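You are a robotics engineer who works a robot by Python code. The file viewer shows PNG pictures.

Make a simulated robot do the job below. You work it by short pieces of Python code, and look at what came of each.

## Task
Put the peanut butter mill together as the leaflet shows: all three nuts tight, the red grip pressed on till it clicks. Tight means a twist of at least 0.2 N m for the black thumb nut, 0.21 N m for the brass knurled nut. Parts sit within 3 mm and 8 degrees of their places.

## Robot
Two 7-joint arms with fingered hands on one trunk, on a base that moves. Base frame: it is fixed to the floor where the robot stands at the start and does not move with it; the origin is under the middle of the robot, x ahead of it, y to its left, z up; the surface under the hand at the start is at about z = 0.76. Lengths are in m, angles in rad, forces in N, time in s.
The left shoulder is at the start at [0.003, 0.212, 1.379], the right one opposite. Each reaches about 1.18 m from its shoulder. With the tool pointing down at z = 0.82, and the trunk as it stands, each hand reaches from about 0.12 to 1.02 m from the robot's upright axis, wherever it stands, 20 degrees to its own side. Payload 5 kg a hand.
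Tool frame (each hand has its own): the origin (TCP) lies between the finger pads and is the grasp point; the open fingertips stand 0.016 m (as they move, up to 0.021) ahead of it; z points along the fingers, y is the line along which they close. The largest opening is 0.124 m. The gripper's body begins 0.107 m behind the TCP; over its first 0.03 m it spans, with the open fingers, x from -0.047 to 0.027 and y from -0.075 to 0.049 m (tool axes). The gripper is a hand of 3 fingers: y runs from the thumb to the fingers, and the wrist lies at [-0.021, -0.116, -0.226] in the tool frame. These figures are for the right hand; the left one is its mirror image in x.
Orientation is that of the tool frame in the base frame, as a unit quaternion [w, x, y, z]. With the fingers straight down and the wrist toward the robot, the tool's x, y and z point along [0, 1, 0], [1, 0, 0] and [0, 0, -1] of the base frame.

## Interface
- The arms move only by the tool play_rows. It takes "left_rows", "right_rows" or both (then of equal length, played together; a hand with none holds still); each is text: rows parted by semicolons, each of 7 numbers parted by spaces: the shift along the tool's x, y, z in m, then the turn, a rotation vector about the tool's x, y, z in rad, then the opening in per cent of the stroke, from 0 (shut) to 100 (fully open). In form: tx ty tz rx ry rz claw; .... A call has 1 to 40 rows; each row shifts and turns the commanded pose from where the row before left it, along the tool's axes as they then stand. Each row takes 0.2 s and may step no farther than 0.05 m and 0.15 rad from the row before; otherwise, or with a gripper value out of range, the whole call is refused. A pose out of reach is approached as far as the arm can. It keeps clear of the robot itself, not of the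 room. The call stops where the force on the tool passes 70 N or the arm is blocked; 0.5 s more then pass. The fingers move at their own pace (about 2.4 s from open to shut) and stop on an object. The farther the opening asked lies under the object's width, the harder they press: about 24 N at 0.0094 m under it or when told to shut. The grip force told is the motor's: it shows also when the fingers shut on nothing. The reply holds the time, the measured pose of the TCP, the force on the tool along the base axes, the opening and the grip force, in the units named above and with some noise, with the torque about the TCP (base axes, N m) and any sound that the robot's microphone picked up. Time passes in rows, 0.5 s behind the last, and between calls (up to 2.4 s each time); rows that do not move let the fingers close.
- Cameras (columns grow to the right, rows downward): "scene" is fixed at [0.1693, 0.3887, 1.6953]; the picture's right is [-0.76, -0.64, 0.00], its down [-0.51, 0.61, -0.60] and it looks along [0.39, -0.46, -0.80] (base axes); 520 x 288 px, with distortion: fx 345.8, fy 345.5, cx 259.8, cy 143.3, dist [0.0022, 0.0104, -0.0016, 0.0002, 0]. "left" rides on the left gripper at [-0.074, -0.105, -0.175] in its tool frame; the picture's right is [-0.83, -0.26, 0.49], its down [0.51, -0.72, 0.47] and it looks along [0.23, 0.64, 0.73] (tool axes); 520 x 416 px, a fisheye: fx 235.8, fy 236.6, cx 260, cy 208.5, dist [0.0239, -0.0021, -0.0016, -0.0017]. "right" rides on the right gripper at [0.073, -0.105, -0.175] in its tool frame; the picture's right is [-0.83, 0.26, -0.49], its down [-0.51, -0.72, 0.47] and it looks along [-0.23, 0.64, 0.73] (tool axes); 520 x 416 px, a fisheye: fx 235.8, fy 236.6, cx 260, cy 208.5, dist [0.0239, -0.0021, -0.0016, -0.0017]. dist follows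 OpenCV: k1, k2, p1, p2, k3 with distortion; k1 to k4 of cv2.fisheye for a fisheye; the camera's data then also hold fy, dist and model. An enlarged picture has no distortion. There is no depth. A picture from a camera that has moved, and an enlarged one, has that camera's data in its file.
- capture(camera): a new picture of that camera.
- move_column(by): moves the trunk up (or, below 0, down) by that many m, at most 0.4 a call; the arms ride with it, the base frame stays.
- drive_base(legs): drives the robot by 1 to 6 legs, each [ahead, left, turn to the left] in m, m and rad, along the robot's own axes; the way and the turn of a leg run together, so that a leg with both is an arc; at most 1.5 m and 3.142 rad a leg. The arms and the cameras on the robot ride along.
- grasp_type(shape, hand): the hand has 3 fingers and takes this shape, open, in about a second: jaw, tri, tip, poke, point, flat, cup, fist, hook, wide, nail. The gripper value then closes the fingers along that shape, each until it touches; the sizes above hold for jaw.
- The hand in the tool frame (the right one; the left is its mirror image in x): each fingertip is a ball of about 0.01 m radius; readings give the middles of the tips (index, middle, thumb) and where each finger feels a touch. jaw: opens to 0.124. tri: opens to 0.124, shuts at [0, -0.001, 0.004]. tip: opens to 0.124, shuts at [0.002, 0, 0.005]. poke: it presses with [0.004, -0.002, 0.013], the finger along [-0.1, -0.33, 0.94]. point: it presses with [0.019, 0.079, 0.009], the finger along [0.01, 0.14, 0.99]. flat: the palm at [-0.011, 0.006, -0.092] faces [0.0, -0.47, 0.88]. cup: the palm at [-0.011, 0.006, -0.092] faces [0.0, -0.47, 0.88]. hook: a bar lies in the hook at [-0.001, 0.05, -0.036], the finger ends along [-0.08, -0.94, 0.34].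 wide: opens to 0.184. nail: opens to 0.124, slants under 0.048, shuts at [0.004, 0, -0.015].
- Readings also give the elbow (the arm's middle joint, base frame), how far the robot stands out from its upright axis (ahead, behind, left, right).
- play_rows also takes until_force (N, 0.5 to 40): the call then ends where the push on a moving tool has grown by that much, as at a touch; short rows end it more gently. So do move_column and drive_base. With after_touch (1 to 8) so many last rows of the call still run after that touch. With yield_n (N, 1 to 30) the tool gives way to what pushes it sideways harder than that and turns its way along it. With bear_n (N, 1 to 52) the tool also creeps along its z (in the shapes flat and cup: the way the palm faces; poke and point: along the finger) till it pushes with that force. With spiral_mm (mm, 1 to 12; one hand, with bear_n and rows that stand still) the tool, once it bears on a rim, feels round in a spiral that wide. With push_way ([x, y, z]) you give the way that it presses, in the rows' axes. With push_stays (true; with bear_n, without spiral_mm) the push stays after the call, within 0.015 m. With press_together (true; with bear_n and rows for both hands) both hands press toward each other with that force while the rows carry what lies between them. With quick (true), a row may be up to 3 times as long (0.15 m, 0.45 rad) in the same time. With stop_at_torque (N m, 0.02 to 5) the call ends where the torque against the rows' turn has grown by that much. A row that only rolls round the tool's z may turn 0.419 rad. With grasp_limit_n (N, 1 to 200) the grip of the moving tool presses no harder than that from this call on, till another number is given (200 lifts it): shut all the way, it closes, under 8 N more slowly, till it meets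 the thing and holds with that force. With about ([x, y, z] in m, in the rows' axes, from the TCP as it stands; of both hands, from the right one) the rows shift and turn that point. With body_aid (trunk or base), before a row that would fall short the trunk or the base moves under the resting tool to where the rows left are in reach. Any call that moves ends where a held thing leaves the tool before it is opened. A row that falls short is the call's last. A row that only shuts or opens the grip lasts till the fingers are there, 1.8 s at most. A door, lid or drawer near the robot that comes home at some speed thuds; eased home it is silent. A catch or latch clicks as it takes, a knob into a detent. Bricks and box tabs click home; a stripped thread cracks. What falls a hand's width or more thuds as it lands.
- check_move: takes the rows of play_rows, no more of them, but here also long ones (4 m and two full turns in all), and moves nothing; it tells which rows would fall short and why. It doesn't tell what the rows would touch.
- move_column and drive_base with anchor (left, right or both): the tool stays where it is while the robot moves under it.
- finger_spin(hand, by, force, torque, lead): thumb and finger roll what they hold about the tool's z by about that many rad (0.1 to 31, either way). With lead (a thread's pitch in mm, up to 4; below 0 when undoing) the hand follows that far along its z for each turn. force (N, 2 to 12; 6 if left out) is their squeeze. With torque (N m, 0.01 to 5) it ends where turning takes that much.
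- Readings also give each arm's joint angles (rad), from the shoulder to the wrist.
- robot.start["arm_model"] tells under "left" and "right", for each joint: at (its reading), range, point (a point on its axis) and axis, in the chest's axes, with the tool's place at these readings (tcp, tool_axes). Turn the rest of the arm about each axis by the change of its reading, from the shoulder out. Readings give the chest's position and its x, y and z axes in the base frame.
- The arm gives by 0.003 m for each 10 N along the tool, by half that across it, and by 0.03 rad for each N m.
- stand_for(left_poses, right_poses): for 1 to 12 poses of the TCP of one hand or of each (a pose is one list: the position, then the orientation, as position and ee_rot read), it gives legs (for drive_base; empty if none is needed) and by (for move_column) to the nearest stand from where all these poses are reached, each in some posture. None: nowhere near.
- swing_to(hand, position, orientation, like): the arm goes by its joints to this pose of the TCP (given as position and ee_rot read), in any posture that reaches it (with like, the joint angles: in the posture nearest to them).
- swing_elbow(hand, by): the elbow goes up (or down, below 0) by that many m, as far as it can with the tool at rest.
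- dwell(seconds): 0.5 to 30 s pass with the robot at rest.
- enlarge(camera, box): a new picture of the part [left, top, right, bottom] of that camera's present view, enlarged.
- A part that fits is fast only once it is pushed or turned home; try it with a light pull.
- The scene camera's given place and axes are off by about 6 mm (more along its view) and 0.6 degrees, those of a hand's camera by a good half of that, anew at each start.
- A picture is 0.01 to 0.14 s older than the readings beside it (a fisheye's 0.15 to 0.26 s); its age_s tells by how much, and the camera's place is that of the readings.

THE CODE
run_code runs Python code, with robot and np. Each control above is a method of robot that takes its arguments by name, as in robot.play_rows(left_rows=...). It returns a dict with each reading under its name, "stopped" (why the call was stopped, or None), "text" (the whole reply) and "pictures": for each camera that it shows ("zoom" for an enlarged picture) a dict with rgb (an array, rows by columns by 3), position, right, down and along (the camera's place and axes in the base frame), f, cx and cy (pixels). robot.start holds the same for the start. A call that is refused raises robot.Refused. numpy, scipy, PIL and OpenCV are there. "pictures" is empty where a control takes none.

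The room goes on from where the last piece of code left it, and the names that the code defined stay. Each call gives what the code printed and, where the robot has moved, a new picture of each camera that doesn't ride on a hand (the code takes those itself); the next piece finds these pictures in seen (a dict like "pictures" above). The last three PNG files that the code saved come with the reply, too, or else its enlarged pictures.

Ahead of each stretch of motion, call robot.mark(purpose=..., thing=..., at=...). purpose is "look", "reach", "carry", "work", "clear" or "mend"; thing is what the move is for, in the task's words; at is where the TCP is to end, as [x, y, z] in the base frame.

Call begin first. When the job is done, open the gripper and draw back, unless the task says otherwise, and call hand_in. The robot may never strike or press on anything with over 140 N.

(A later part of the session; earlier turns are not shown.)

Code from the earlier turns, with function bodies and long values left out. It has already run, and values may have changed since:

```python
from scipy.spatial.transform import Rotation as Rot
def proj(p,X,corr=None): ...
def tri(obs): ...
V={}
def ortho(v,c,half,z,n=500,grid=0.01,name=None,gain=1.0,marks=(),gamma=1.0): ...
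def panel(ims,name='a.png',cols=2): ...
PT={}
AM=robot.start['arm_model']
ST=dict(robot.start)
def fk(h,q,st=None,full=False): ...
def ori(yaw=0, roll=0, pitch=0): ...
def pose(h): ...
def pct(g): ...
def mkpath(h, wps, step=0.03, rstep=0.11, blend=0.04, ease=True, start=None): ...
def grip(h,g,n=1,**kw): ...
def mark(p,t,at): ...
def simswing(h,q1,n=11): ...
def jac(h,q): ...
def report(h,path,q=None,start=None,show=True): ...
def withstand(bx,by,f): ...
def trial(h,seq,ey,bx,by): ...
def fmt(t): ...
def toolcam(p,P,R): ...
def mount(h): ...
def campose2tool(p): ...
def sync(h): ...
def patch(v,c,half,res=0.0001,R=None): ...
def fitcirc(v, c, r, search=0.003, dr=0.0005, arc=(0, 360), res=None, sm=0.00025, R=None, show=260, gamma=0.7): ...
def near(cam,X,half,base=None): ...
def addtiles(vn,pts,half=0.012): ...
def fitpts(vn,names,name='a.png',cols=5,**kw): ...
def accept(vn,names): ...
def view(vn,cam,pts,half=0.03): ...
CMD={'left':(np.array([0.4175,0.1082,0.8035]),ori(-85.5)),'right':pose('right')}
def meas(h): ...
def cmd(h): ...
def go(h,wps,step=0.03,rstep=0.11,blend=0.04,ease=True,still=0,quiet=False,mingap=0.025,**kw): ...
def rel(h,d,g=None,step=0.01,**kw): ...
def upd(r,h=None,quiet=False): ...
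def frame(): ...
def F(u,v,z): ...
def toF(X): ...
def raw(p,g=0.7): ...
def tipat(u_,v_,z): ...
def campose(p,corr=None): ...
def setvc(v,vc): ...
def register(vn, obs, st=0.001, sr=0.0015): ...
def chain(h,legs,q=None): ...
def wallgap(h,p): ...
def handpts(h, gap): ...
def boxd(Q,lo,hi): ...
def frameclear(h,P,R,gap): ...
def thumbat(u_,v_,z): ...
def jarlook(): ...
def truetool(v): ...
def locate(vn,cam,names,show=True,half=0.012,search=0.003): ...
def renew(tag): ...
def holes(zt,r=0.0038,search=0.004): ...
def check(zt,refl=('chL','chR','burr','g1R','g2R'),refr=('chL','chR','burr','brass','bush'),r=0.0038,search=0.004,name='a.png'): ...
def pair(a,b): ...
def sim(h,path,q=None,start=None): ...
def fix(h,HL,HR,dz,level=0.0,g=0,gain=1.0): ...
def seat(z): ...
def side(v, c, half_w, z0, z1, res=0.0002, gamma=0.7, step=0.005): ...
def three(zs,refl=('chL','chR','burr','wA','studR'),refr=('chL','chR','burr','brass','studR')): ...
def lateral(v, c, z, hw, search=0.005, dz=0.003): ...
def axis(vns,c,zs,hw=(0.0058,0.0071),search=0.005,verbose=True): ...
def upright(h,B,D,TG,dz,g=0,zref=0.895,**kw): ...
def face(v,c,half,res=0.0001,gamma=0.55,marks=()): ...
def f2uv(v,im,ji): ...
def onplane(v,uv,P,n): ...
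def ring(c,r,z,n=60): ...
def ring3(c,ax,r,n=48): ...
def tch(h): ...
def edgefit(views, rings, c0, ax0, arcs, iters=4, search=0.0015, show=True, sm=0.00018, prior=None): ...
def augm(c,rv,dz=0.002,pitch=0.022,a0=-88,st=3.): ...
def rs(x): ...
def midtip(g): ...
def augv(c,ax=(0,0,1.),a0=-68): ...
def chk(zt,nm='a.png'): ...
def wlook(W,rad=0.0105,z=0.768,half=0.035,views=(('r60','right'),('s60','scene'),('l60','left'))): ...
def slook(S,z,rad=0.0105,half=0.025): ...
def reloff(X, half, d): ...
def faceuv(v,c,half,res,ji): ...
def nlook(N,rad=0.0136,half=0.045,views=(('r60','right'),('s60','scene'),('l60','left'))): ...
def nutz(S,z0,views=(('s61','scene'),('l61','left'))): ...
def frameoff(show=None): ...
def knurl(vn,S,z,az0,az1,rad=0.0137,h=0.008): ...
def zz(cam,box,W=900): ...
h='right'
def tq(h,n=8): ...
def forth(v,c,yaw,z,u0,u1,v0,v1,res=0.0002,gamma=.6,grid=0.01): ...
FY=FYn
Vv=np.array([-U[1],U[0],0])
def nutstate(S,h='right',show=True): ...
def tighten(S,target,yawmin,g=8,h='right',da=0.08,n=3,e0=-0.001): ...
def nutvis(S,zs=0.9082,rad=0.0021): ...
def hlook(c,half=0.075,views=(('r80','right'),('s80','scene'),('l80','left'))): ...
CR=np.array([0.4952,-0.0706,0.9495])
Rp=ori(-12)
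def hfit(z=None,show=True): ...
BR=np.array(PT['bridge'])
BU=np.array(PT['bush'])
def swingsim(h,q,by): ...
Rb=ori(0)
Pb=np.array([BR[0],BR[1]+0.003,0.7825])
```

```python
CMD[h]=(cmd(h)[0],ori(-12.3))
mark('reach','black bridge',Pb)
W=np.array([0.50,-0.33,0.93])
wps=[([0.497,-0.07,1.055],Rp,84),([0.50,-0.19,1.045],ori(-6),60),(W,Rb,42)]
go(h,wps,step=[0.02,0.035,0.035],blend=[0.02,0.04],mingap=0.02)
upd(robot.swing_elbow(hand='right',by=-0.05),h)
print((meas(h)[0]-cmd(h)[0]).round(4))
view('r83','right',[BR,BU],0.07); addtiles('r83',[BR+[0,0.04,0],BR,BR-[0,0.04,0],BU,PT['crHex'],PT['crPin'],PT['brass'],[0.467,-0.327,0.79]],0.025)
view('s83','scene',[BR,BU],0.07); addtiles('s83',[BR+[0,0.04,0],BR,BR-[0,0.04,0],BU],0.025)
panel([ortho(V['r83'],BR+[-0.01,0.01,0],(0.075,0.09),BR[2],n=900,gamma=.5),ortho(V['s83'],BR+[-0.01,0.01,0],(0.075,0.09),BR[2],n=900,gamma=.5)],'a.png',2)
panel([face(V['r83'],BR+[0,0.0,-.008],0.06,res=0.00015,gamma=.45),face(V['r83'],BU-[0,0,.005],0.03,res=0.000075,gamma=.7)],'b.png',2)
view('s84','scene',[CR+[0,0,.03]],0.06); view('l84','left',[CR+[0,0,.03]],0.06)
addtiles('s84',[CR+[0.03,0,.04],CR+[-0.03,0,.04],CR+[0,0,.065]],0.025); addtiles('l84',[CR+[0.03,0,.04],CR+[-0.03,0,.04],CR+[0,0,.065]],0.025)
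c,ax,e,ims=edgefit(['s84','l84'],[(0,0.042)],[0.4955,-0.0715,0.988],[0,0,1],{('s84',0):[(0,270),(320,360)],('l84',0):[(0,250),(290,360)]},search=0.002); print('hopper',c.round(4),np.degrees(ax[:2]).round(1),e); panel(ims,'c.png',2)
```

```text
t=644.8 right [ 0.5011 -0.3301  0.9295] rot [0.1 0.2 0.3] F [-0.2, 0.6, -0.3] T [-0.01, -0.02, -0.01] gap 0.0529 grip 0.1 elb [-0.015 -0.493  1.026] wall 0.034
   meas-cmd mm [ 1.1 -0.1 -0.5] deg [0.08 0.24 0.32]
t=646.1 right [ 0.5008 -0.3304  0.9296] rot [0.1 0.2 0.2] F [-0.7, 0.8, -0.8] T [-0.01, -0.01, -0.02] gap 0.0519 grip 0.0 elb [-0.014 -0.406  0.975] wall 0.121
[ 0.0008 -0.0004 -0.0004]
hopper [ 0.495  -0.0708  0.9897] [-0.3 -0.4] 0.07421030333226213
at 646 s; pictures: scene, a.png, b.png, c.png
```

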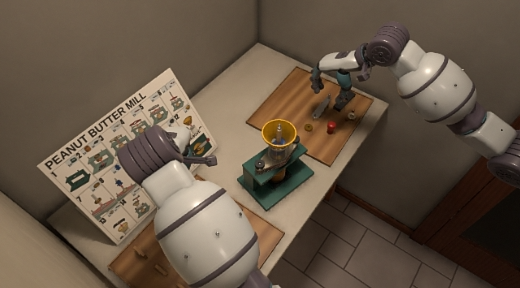

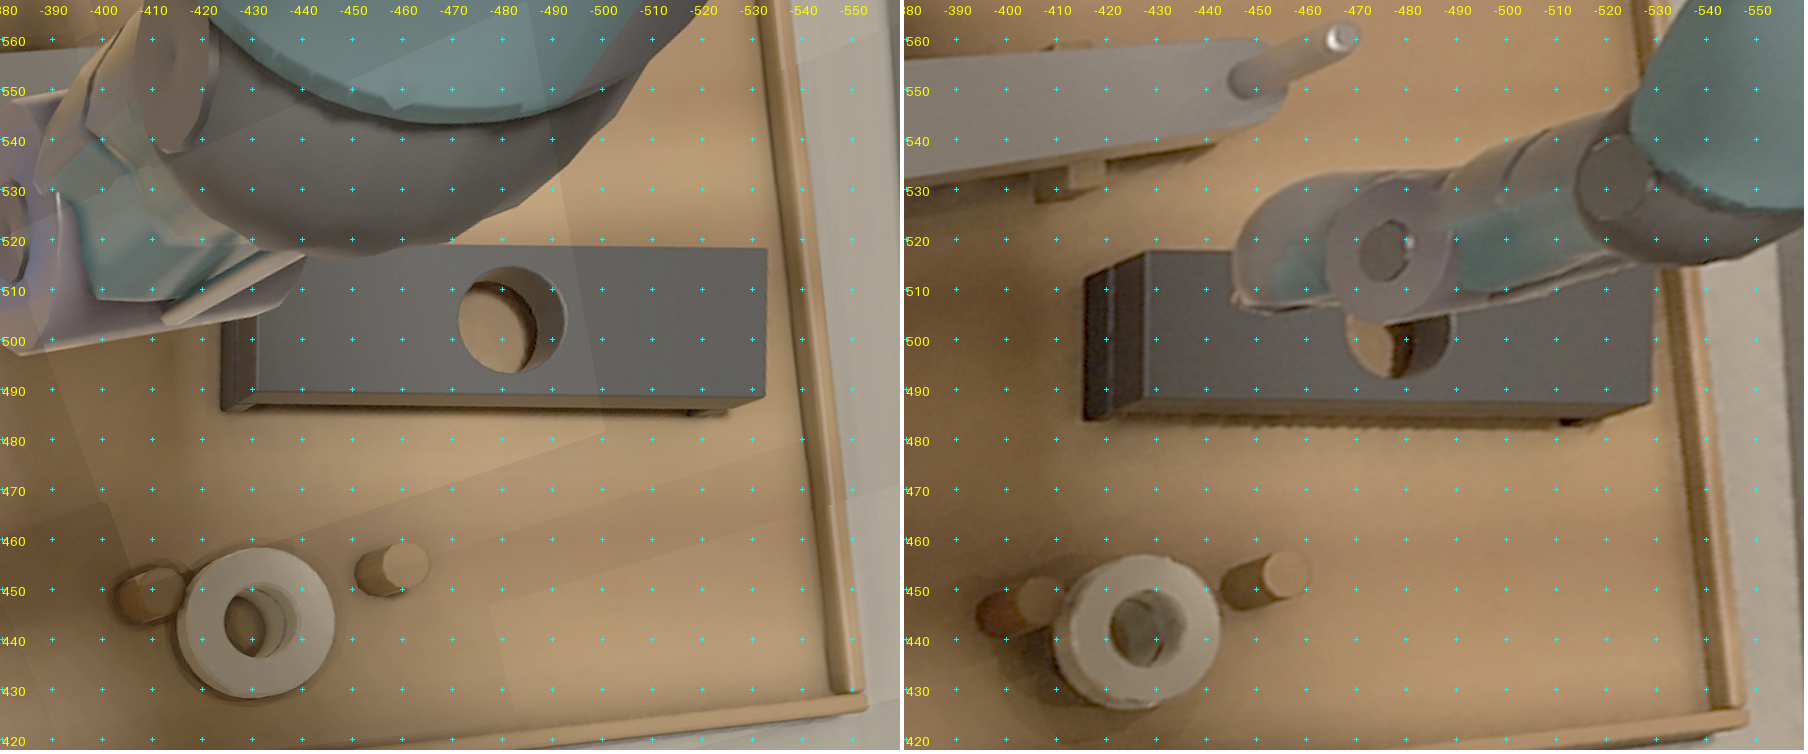

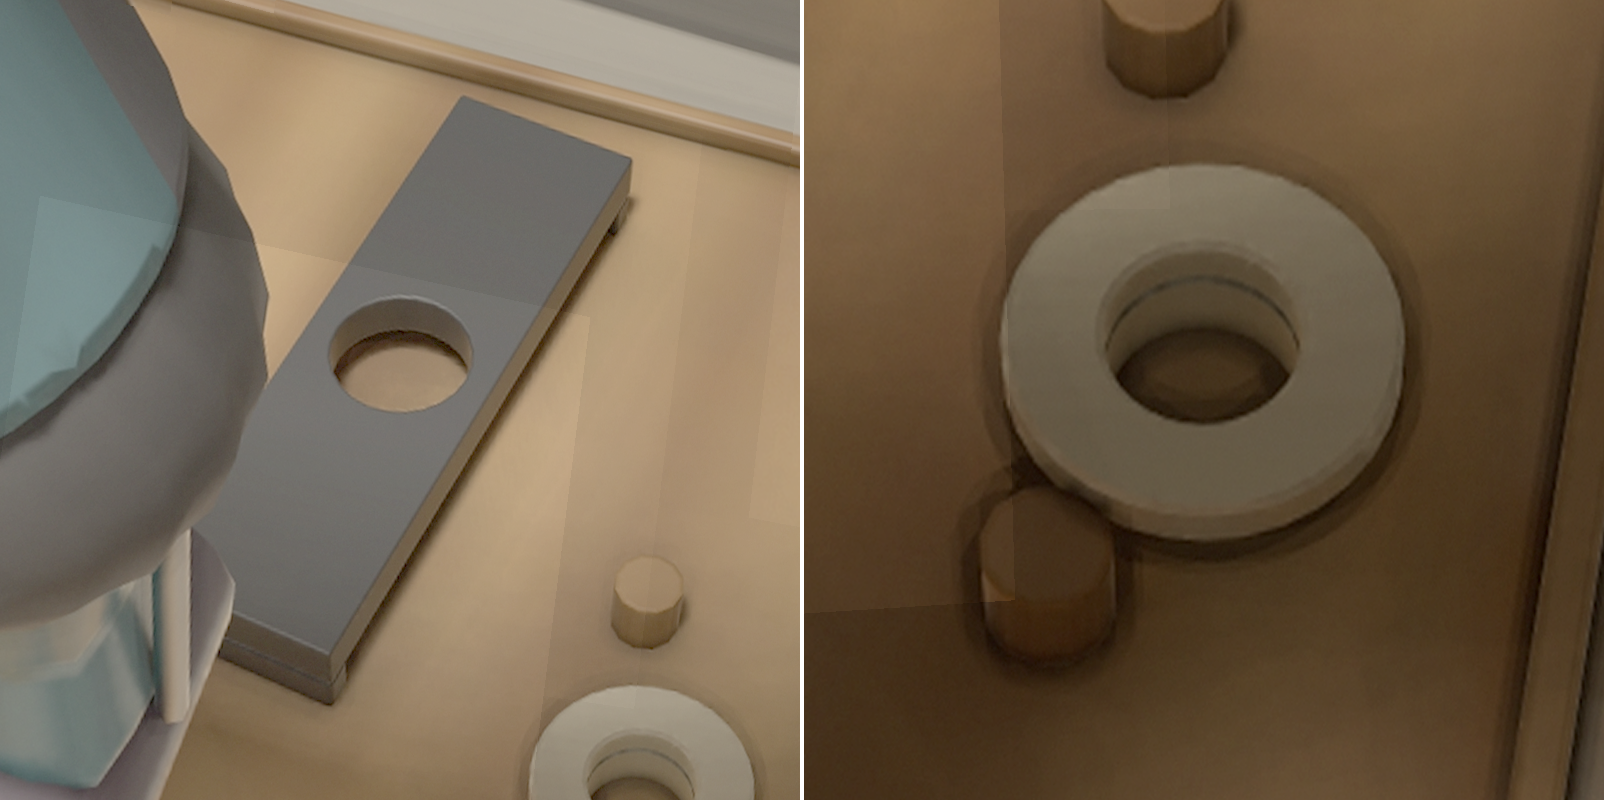

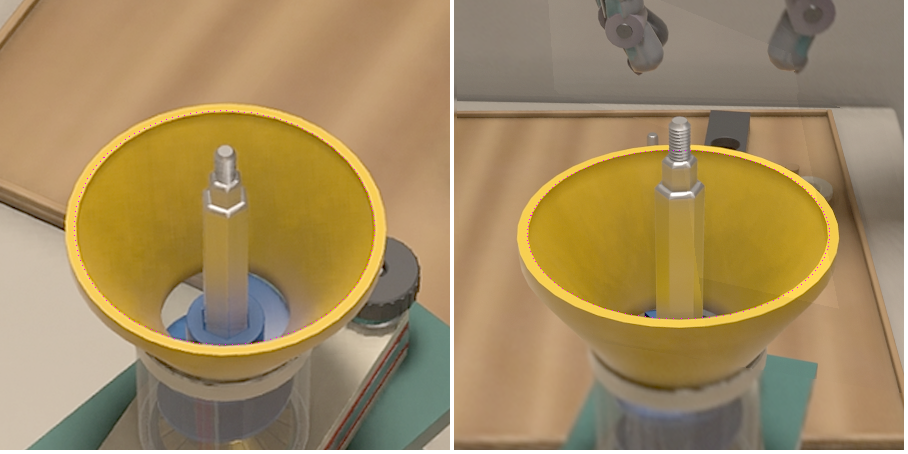

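```python
BR=np.array([0.5038,-0.4805,0.780]); CMD[h]=(meas(h)[0],ori(0.25))
Rb=ori(-0.5); Pb=np.array([BR[0],BR[1],0.7828])-Rb@np.array([-0.003,0.0,0])
def brpts(c,yaw,Rm=None):
    a=np.radians(yaw); u=np.array([np.cos(a),np.sin(a),0]); w=np.array([-u[1],u[0],0])
    if Rm is not None: u,w=Rm[:,0],Rm[:,1]
    return [c+s*0.015*u+t*0.051*w for s,t in((1,1),(1,-1),(-1,-1),(-1,1),(1,1))]
def blook(c,yaw,half=0.06,views=(('r85','right'),('s85','scene'),('l85','left'))):
    Pm,Rm=meas('right'); TW=Pm+np.array(ST['right_fingertips'])@Rm.T; ims=[]
    for vn,cam in views:
        view(vn,cam,[c],half); addtiles(vn,[c,c+[0,0.04,0],c-[0,0.04,0]],0.022)
        ims.append(face(V[vn],c,half,res=half/300,marks=[brpts(c,yaw),ring(c,.0107,c[2]),TW[0],TW[1],TW[2]]))
    print('in tool',(Rm.T@(c-Pm)*1000).round(1)); panel(ims,'a.png',3)
wps=[(Pb+[0,0.012,0.075],Rb,38),(Pb+[0,0,0.036],Rb,36)]
go(h,wps,step=[0.03,0.018],blend=0.03,still=3)
blook(BR,-0.5)
```

```text
t=648.6 right [ 0.5036 -0.4761  0.8183] rot [-0.2 -0.2 -0.6] F [-0.1, -1.3, 0.5] T [-0.01, -0.03, 0.01] gap 0.0452 grip 0.0 elb [-0.047 -0.449  0.979] wall 0.080
   stopped: None {'right_mean force': [-0.11, 0.28, 0.57]}
   meas-cmd mm [-0.2  1.4 -0.5] deg [-0.16 -0.16 -0.15]
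in tool [-4.3  0.1 38.3]
at 649 s; pictures: scene, a.png
```

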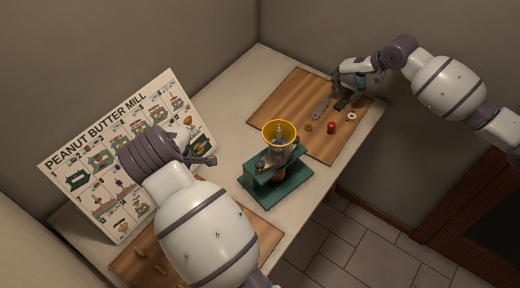

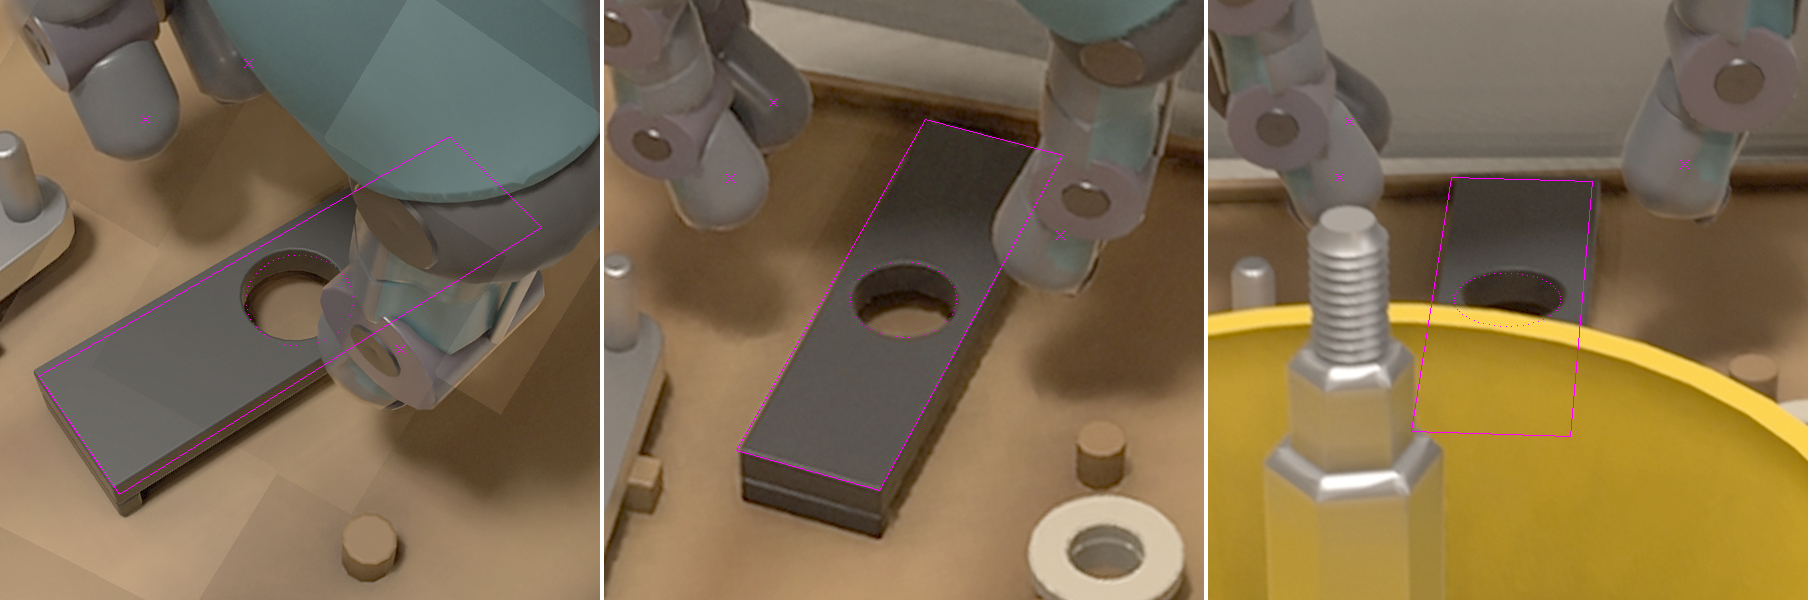

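```python
go(h,[(Pb+[0,-0.0015,0.0003],Rb,32)],step=0.009,still=1,until_force=4)
print('in tool',(meas(h)[1].T@(BR-meas(h)[0])*1000).round(1))
if not ST['stopped'] and abs(meas(h)[0][2]-0.783)<0.002:
    grip(h,10,2,grasp_limit_n=8); tch(h); Pg=meas(h)[0].copy()
blook(BR,-0.5)
```

```text
t=650.6 right [ 0.5046 -0.4782  0.7829] rot [-0.2 -0.2 -0.6] F [0.0, -0.1, -0.6] T [0.01, 0.01, 0.01] gap 0.0409 grip 0.0 elb [-0.052 -0.441  0.978] wall 0.088
   meas-cmd mm [ 0.8  0.8 -0.2] deg [-0.16 -0.16 -0.15]
in tool [-2.3 -0.8  2.9]
t=651.8 right [ 0.5045 -0.4782  0.783 ] rot [-0.2 -0.2 -0.6] F [-0.1, 0.0, -0.6] T [-0.02, 0.0, 0.03] gap 0.0247 grip 8.4 elb [-0.052 -0.441  0.978] wall 0.088
   stopped: None {'right_mean force': [0.2, -0.03, 0.06], 'right_touch': [[0.0087, 0.0142, 0.0048], [-0.0145, 0.0145, 0.0044], [0.0001, -0.0155, 0.0047]]}
tips [[0.0077, 0.0215, 0.0049], [-0.0144, 0.0219, 0.0051], [0.0, -0.0246, 0.0041]] rel [[1.0, -7.3, -0.1], [-0.1, -7.4, -0.7], [0.1, 9.1, 0.6]]
in tool [-2.3 -0.7  3. ]
at 652 s; pictures: scene, a.png
```

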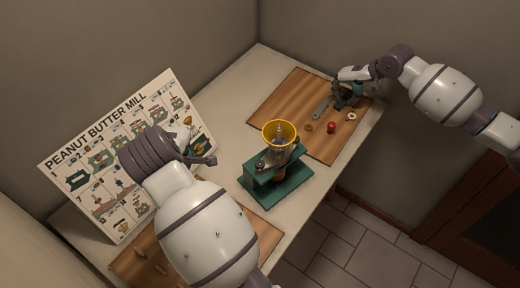

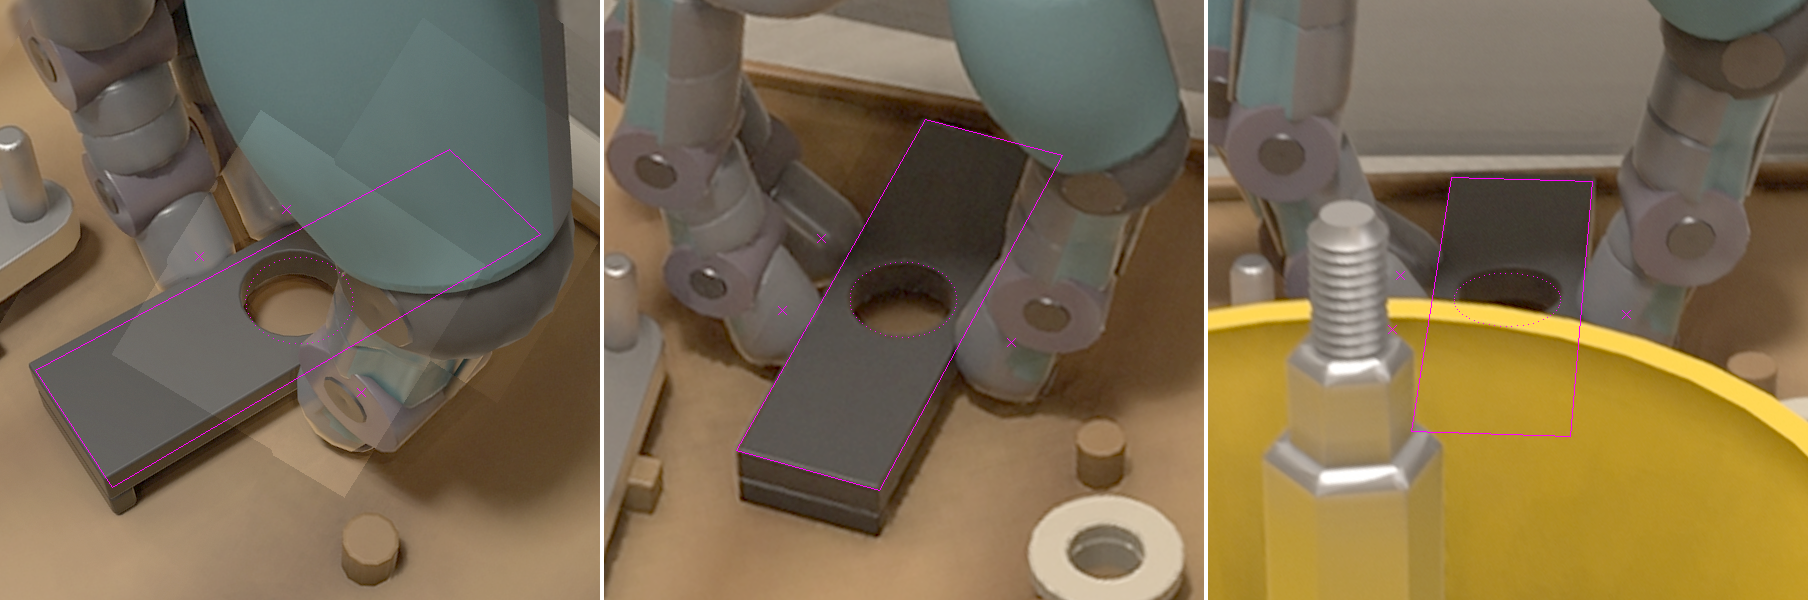

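```python
HC=np.array([0.4951,-0.0710,0.989]); BO=np.array([-0.0025,-0.0005,0.003])
mark('carry','black bridge',[HC[0],HC[1],1.0])
rel(h,[0,0.002,0.04],step=0.012); tch(h)
assert all(t is not None for t in ST['right_touch'])
Rp=ori(FY-0.05); Pp=np.array([HC[0],HC[1],1.045])-Rp@BO; Pp[2]=1.046
wps=[([0.503,-0.44,0.93],Rb,10),([0.497,-0.24,1.058],ori(-6),10),(Pp+[0,0,0.012],Rp,10),(Pp,Rp,10)]
go(h,wps,step=[0.03,0.035,0.025,0.008],blend=[0.04,0.04,0.006],still=3); tch(h)
def bfit(z=None):
    Pm,Rm=meas(h); c=Pm+Rm@BO
    if z: c[2]=z
    ims=[]; ob=[]
    for vn,cam in(('r85','right'),('s85','scene'),('l85','left')):
        view(vn,cam,[c],0.06); addtiles(vn,[c,c+0.04*Vv,c-0.04*Vv],0.022)
        ims.append(face(V[vn],c-[0,0,.01],0.06,res=0.0002,marks=[brpts(np.r_[HC[:2],c[2]],FY),ring(HC,.0107,c[2]),ring(HC,.045,HC[2],100)]))
    panel(ims,'a.png',3); ims=[]
    for vn,arc in(('r85',(0,170)),('s85',(0,360)),('l85',(0,360))):
        cc,r_,o=fitcirc(V[vn],c,0.0107,search=0.003,dr=0.0003,arc=arc,show=400); ims.append(o); ob.append((V[vn],proj(V[vn],cc))); print(vn,((cc-HC)*1000).round(1),round(r_,4))
    X,res=tri(ob); print('hole - axis',((X-HC)*1000).round(1),np.round(res,4)); panel(ims,'b.png',3); return X
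bfit()
```

```text
t=653.2 right [ 0.5039 -0.4776  0.8227] rot [-0.2 -0.1 -0.6] F [-0.4, 0.2, -0.9] T [-0.05, 0.01, 0.0] gap 0.0243 grip 8.0 elb [-0.05 -0.45  0.98] wall 0.079
   stopped: None {'right_touch': [[0.0078, 0.0133, 0.0051], [-0.0162, 0.0147, 0.0048], [0.0002, -0.0161, 0.0044]]}
   meas-cmd mm [ 0.1 -0.6 -0.4] deg [-0.24 -0.08 -0.15]
tips [[0.0077, 0.0215, 0.0049], [-0.0144, 0.0219, 0.0051], [-0.0004, -0.0253, 0.004]] rel [[0.1, -8.2, 0.2], [-1.8, -7.2, -0.3], [0.6, 9.2, 0.4]]
t=658.1 right [ 0.4967 -0.0695  1.0436] rot [ 0.2  0.  -9.5] F [0.2, 0.0, -1.1] T [0.0, -0.03, -0.05] gap 0.0243 grip 7.9 elb [ 0.108 -0.317  1.018] wall 0.220
   stopped: None {'right_mean force': [-0.1, 0.15, -0.37], 'right_touch': [[0.008, 0.0137, 0.0043], [-0.0154, 0.0141, 0.0046], [0.0002, -0.0159, 0.0038]]}
   meas-cmd mm [ 0.7 -0.9 -2.4] deg [ 0.16 -0.01 -0.02]
tips [[0.0077, 0.0215, 0.0049], [-0.0144, 0.0219, 0.0051], [-0.0004, -0.0253, 0.004]] rel [[0.3, -7.8, -0.6], [-1.0, -7.8, -0.5], [0.6, 9.4, -0.2]]
r85 [ 3.7  0.2 51.6] 0.0104
s85 [ 1.  -0.6 51.6] 0.0105
l85 [ 0.1 -4.  51.6] 0.0103
hole - axis [ 0.1  2.1 55. ] [0.0016 0.0009 0.0008]
at 658 s; pictures: scene, a.png, b.png
```

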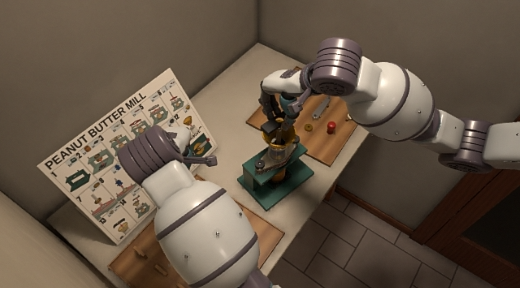

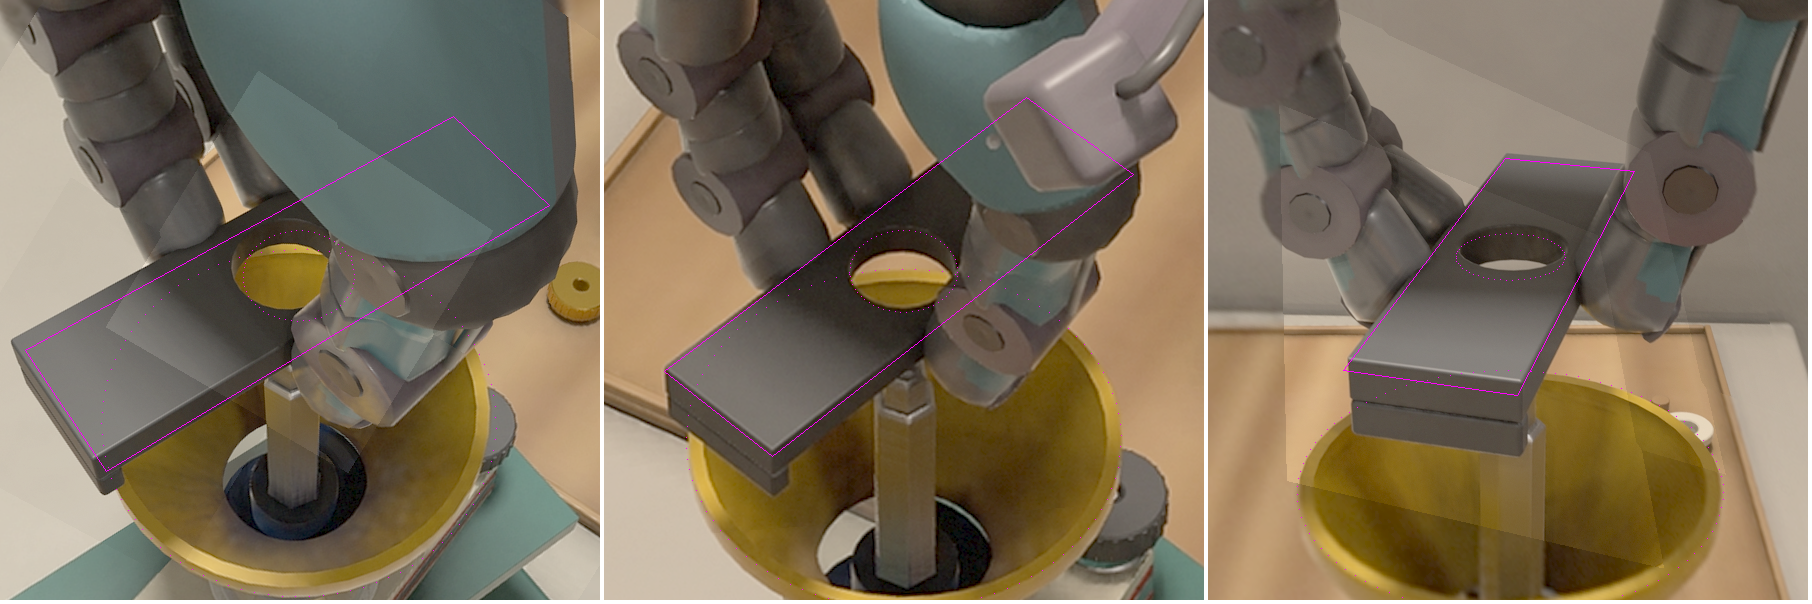

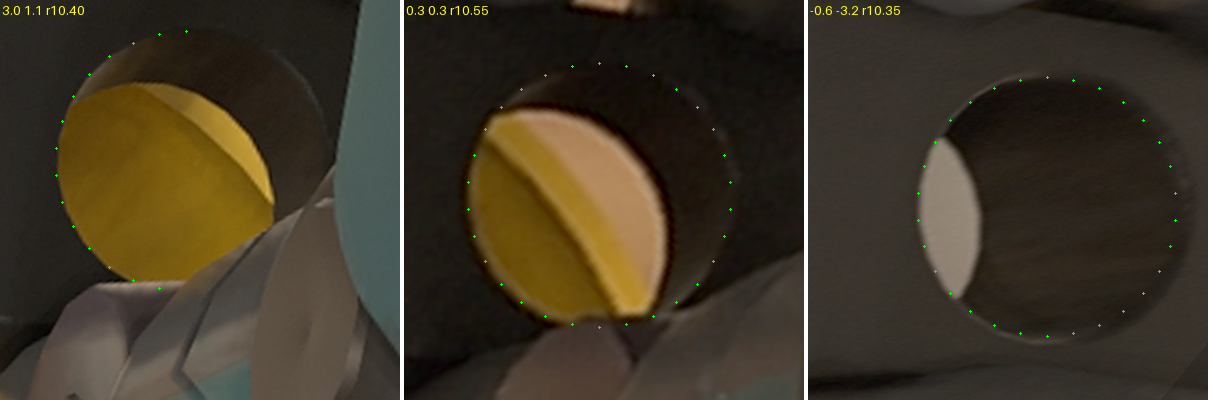

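```python
rel(h,[-0.0003,-0.0008,-0.036],step=0.005,still=3,until_force=3); tch(h)
def bfit2():
    Pm,Rm=meas(h); c=Pm+Rm@BO; ims=[]; o2=[]
    for vn,cam in(('r85','right'),('s85','scene'),('l85','left')):
        view(vn,cam,[c],0.06); addtiles(vn,[c,c+0.045*Vv,c+0.045*Vv-[0,0,.015],c-0.04*Vv],0.02)
        ims.append(face(V[vn],c-[0,0,.01],0.06,res=0.0002,marks=[brpts(np.r_[HC[:2],c[2]],FY),ring(HC,.0107,c[2]),ring(HC,.045,HC[2],100)]))
        o2.append(face(V[vn],np.r_[HC[:2],c[2]-.01]+0.047*Vv,0.024,res=0.00008,gamma=.5,marks=[brpts(np.r_[HC[:2],c[2]],FY)]))
    panel(ims,'a.png',3); panel(o2,'b.png',3); return c
bfit2()
```

```text
t=660.7 right [ 0.4957 -0.0693  1.0092] rot [ 0.1  0.1 -9.7] F [0.0, -1.1, -0.1] T [0.04, -0.01, -0.01] gap 0.0243 grip 7.9 elb [ 0.088 -0.317  1.005] wall 0.217
   stopped: None {'right_mean force': [0.13, 0.01, -0.09], 'right_touch': [[0.0083, 0.0143, 0.0053], [-0.0159, 0.0142, 0.0055], [-0.0008, -0.0159, 0.0034]]}
   meas-cmd mm [-0.   0.1 -0.8] deg [ 0.09  0.07 -0.18]
tips [[0.0077, 0.0215, 0.0049], [-0.0144, 0.0219, 0.0051], [-0.0004, -0.0253, 0.004]] rel [[0.6, -7.2, 0.4], [-1.5, -7.7, 0.4], [-0.4, 9.4, -0.6]]
at 661 s; pictures: scene, a.png, b.png
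```

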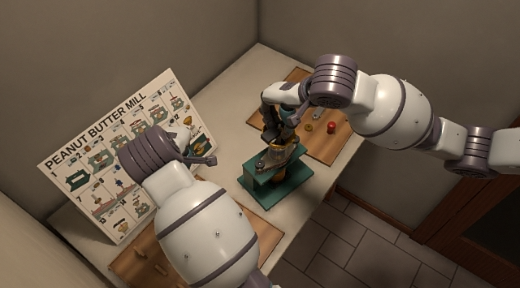

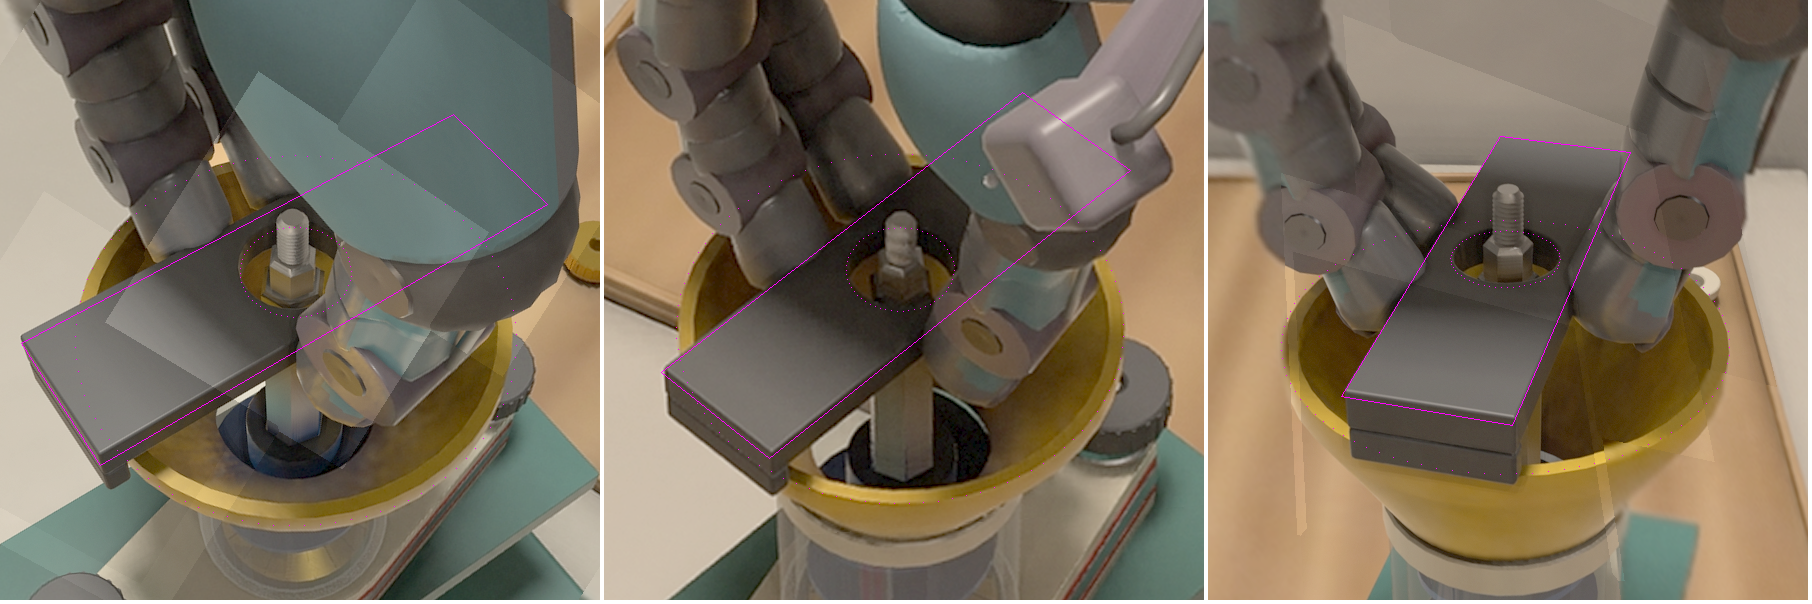

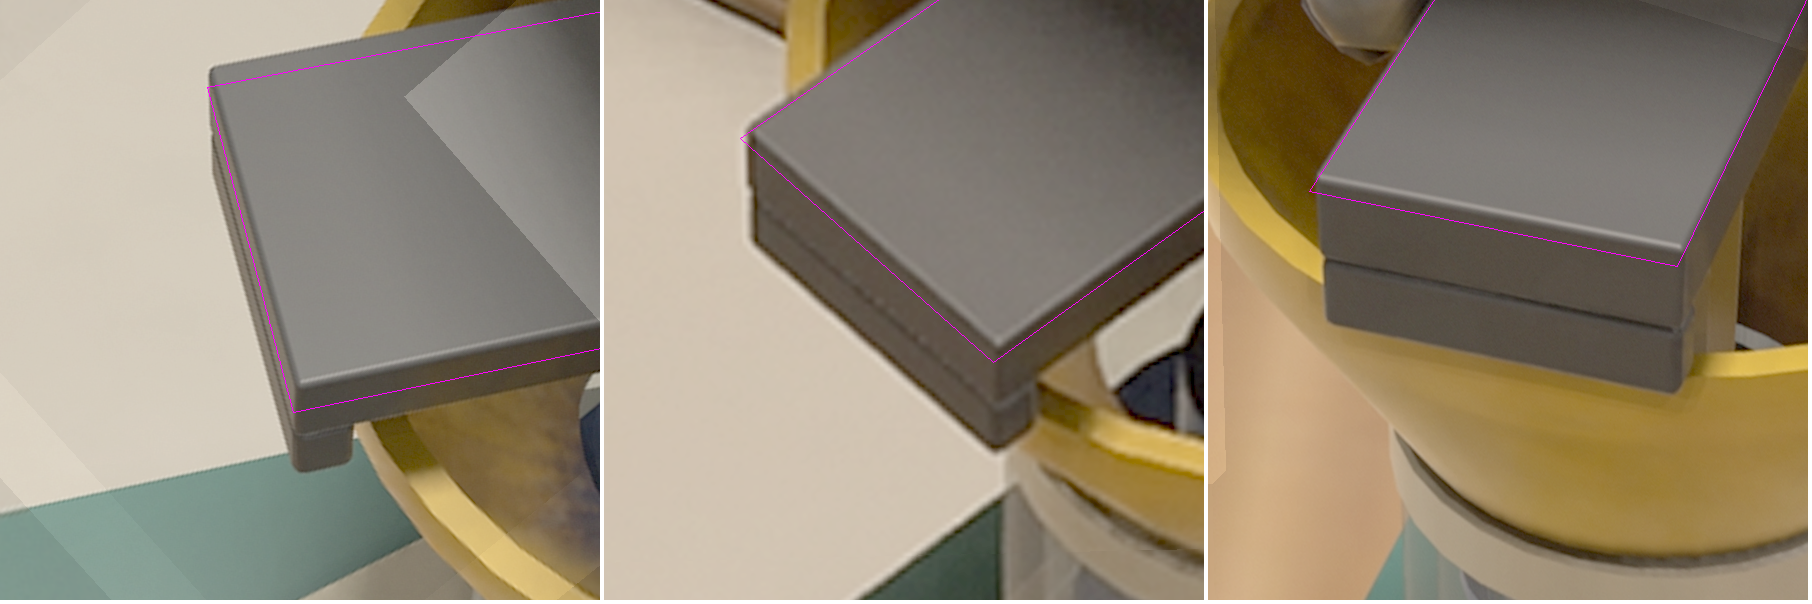

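```python
rel(h,[0,0.0,-0.015],step=0.0012,ease=False,until_force=2.5); tch(h)
bfit2()
```

```text
t=664.1 right [ 0.4968 -0.0699  0.9965] rot [ 0.2  0.  -9.5] F [-0.4, 0.7, 0.2] T [0.01, 0.0, -0.01] gap 0.0244 grip 8.4 elb [ 0.084 -0.317  1.001] wall 0.216
   stopped: stopped in row 13 (right hand): the force on the tool changed by as much as was asked; the commanded pose now lies on the row's line, as far along as the tool got {'right_touch': [[0.0076, 0.013, 0.0051], [-0.0157, 0.013, 0.0034], [0.0009, -0.0171, 0.004]]}
   meas-cmd mm [ 1.1 -0.5  0. ] deg [ 0.16 -0.01 -0.02]
tips [[0.0077, 0.0215, 0.0049], [-0.0157, 0.0209, 0.0036], [-0.0004, -0.0253, 0.004]] rel [[-0.1, -8.5, 0.2], [0.0, -7.9, -0.2], [1.3, 8.2, 0.0]]
at 664 s; pictures: scene, a.png, b.png
```

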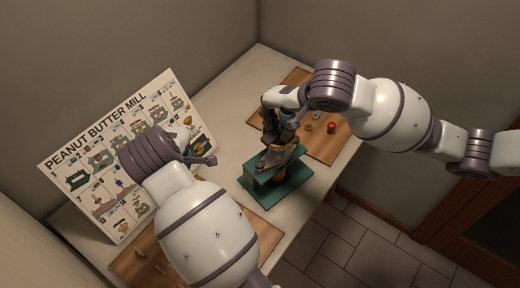

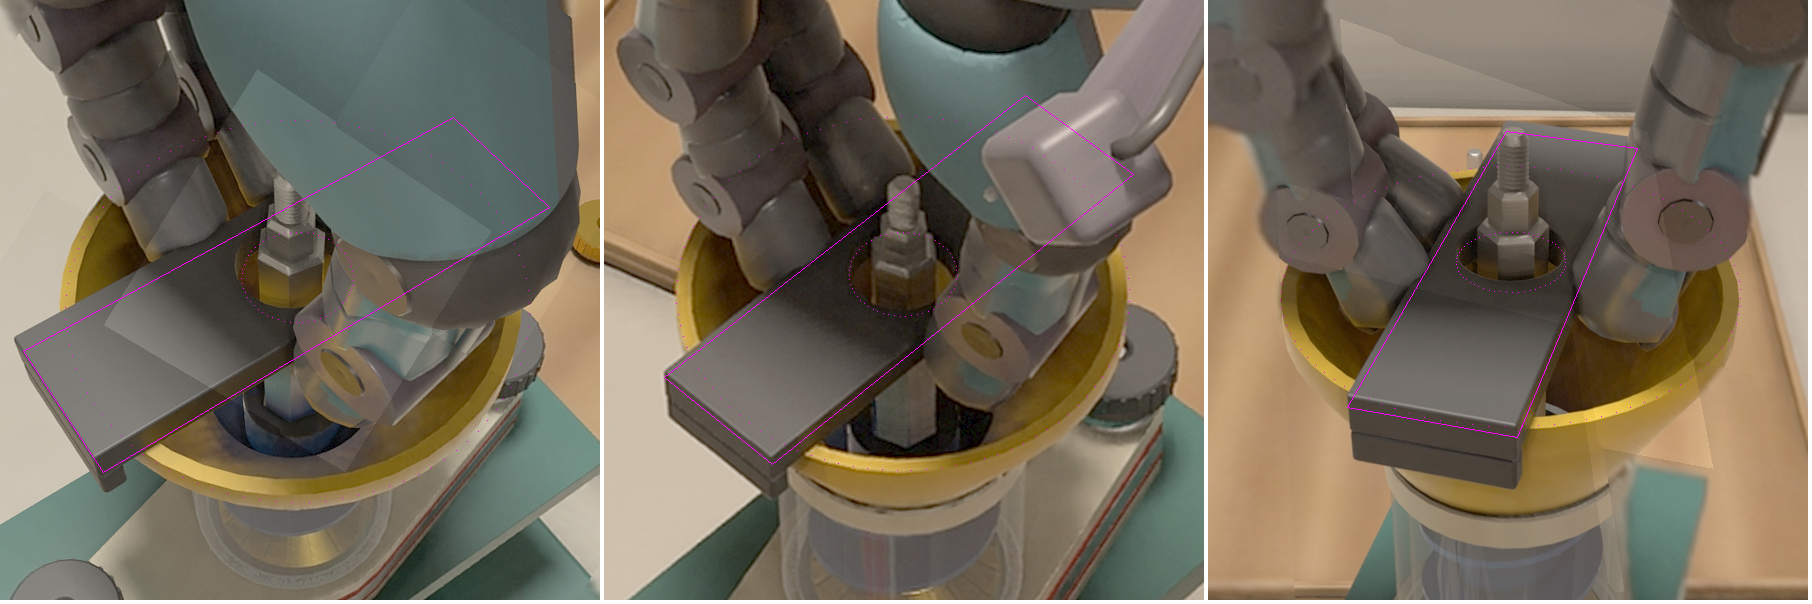

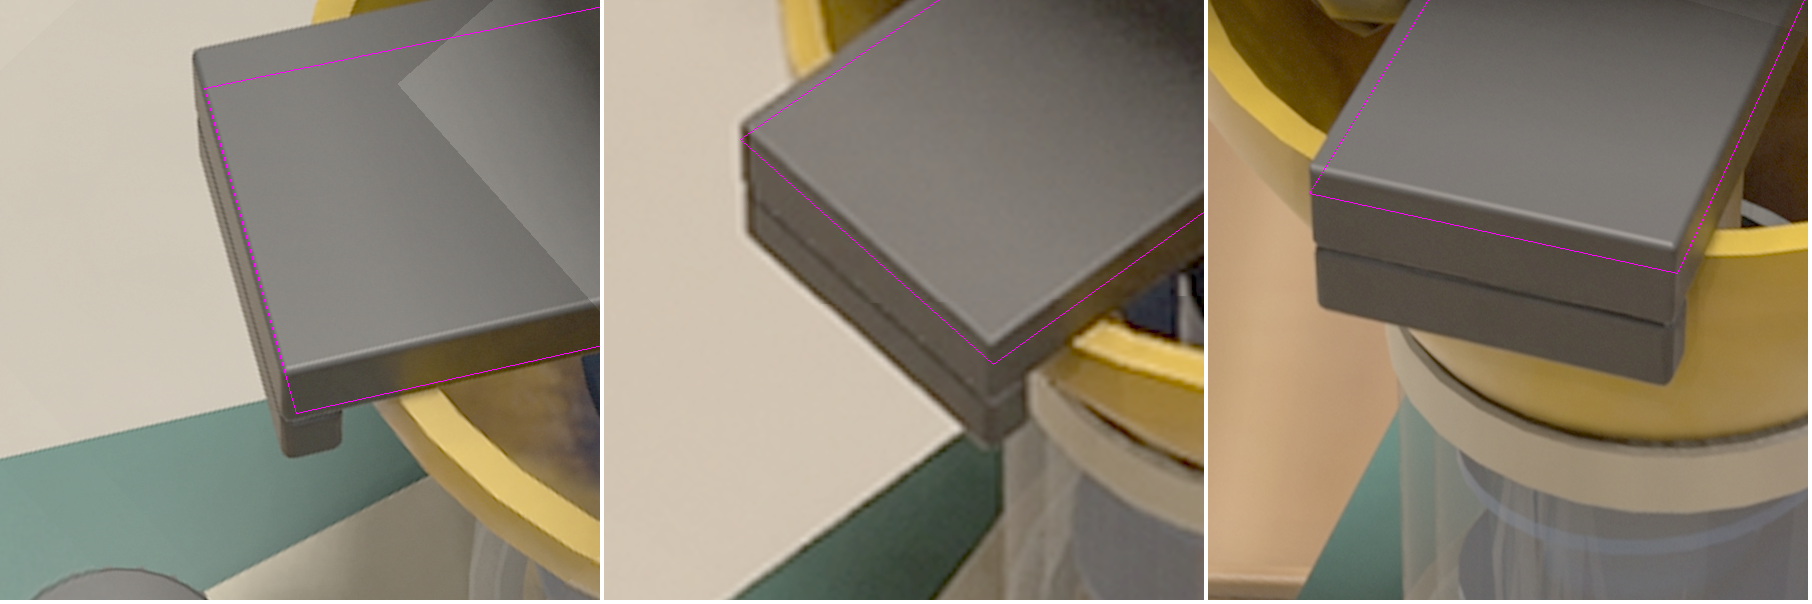

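```python
mark('clear','black bridge',[0.497,-0.07,1.05])
grip(h,28.5,2,quiet=True); tch(h)
BU=np.array([0.4433,-0.4305,0.7785])
for yw in(-10,-25):
    Ru=ori(yw); Pu=np.array([BU[0],BU[1],0.7828])
    p=mkpath(h,[([0.4968,-0.07,1.052],None,28.5),([0.48,-0.2,1.04],ori(-12),34),(Pu+[0,0.02,0.10],Ru,40),(Pu,Ru,30)],start=cmd(h)); report(h,p,start=cmd(h))
ims=[]
for vn in('r83','s83'):
    cc,r_,o=fitcirc(V[vn],BU,0.015,search=0.004,dr=0.0005,show=400); ims.append(o); print(vn,cc.round(4),r_)
view('s86','scene',[BU],0.03); view('l86','left',[BU],0.03)
panel(ims+[face(V['s85'],BU,0.03,res=0.00015),face(V['l85'],BU,0.03,res=0.00015)],'a.png',4)
panel([ortho(V['r83'],[0.47,-0.39],(0.075,0.11),0.775,n=1000,gamma=.6)],'b.png',1)
```

```text
no touch
  sim: rows 20 elbow gap 0.024 wrist gap 0.114 joint margin 0.20 end elbow [-0.112 -0.496  0.992] q [ 0.25  0.61 -0.17  1.66  0.38 -1.08  0.41]
  sim: rows 20 elbow gap 0.049 wrist gap 0.144 joint margin 0.20 end elbow [-0.106 -0.474  0.979] q [ 0.26  0.56 -0.17  1.68  0.18 -1.19  0.69]
r83 [ 0.4442 -0.4335  0.7785] 0.01507142857142857
s83 [ 0.4433 -0.4311  0.7785] 0.015
at 665 s; pictures: scene, a.png, b.png
```

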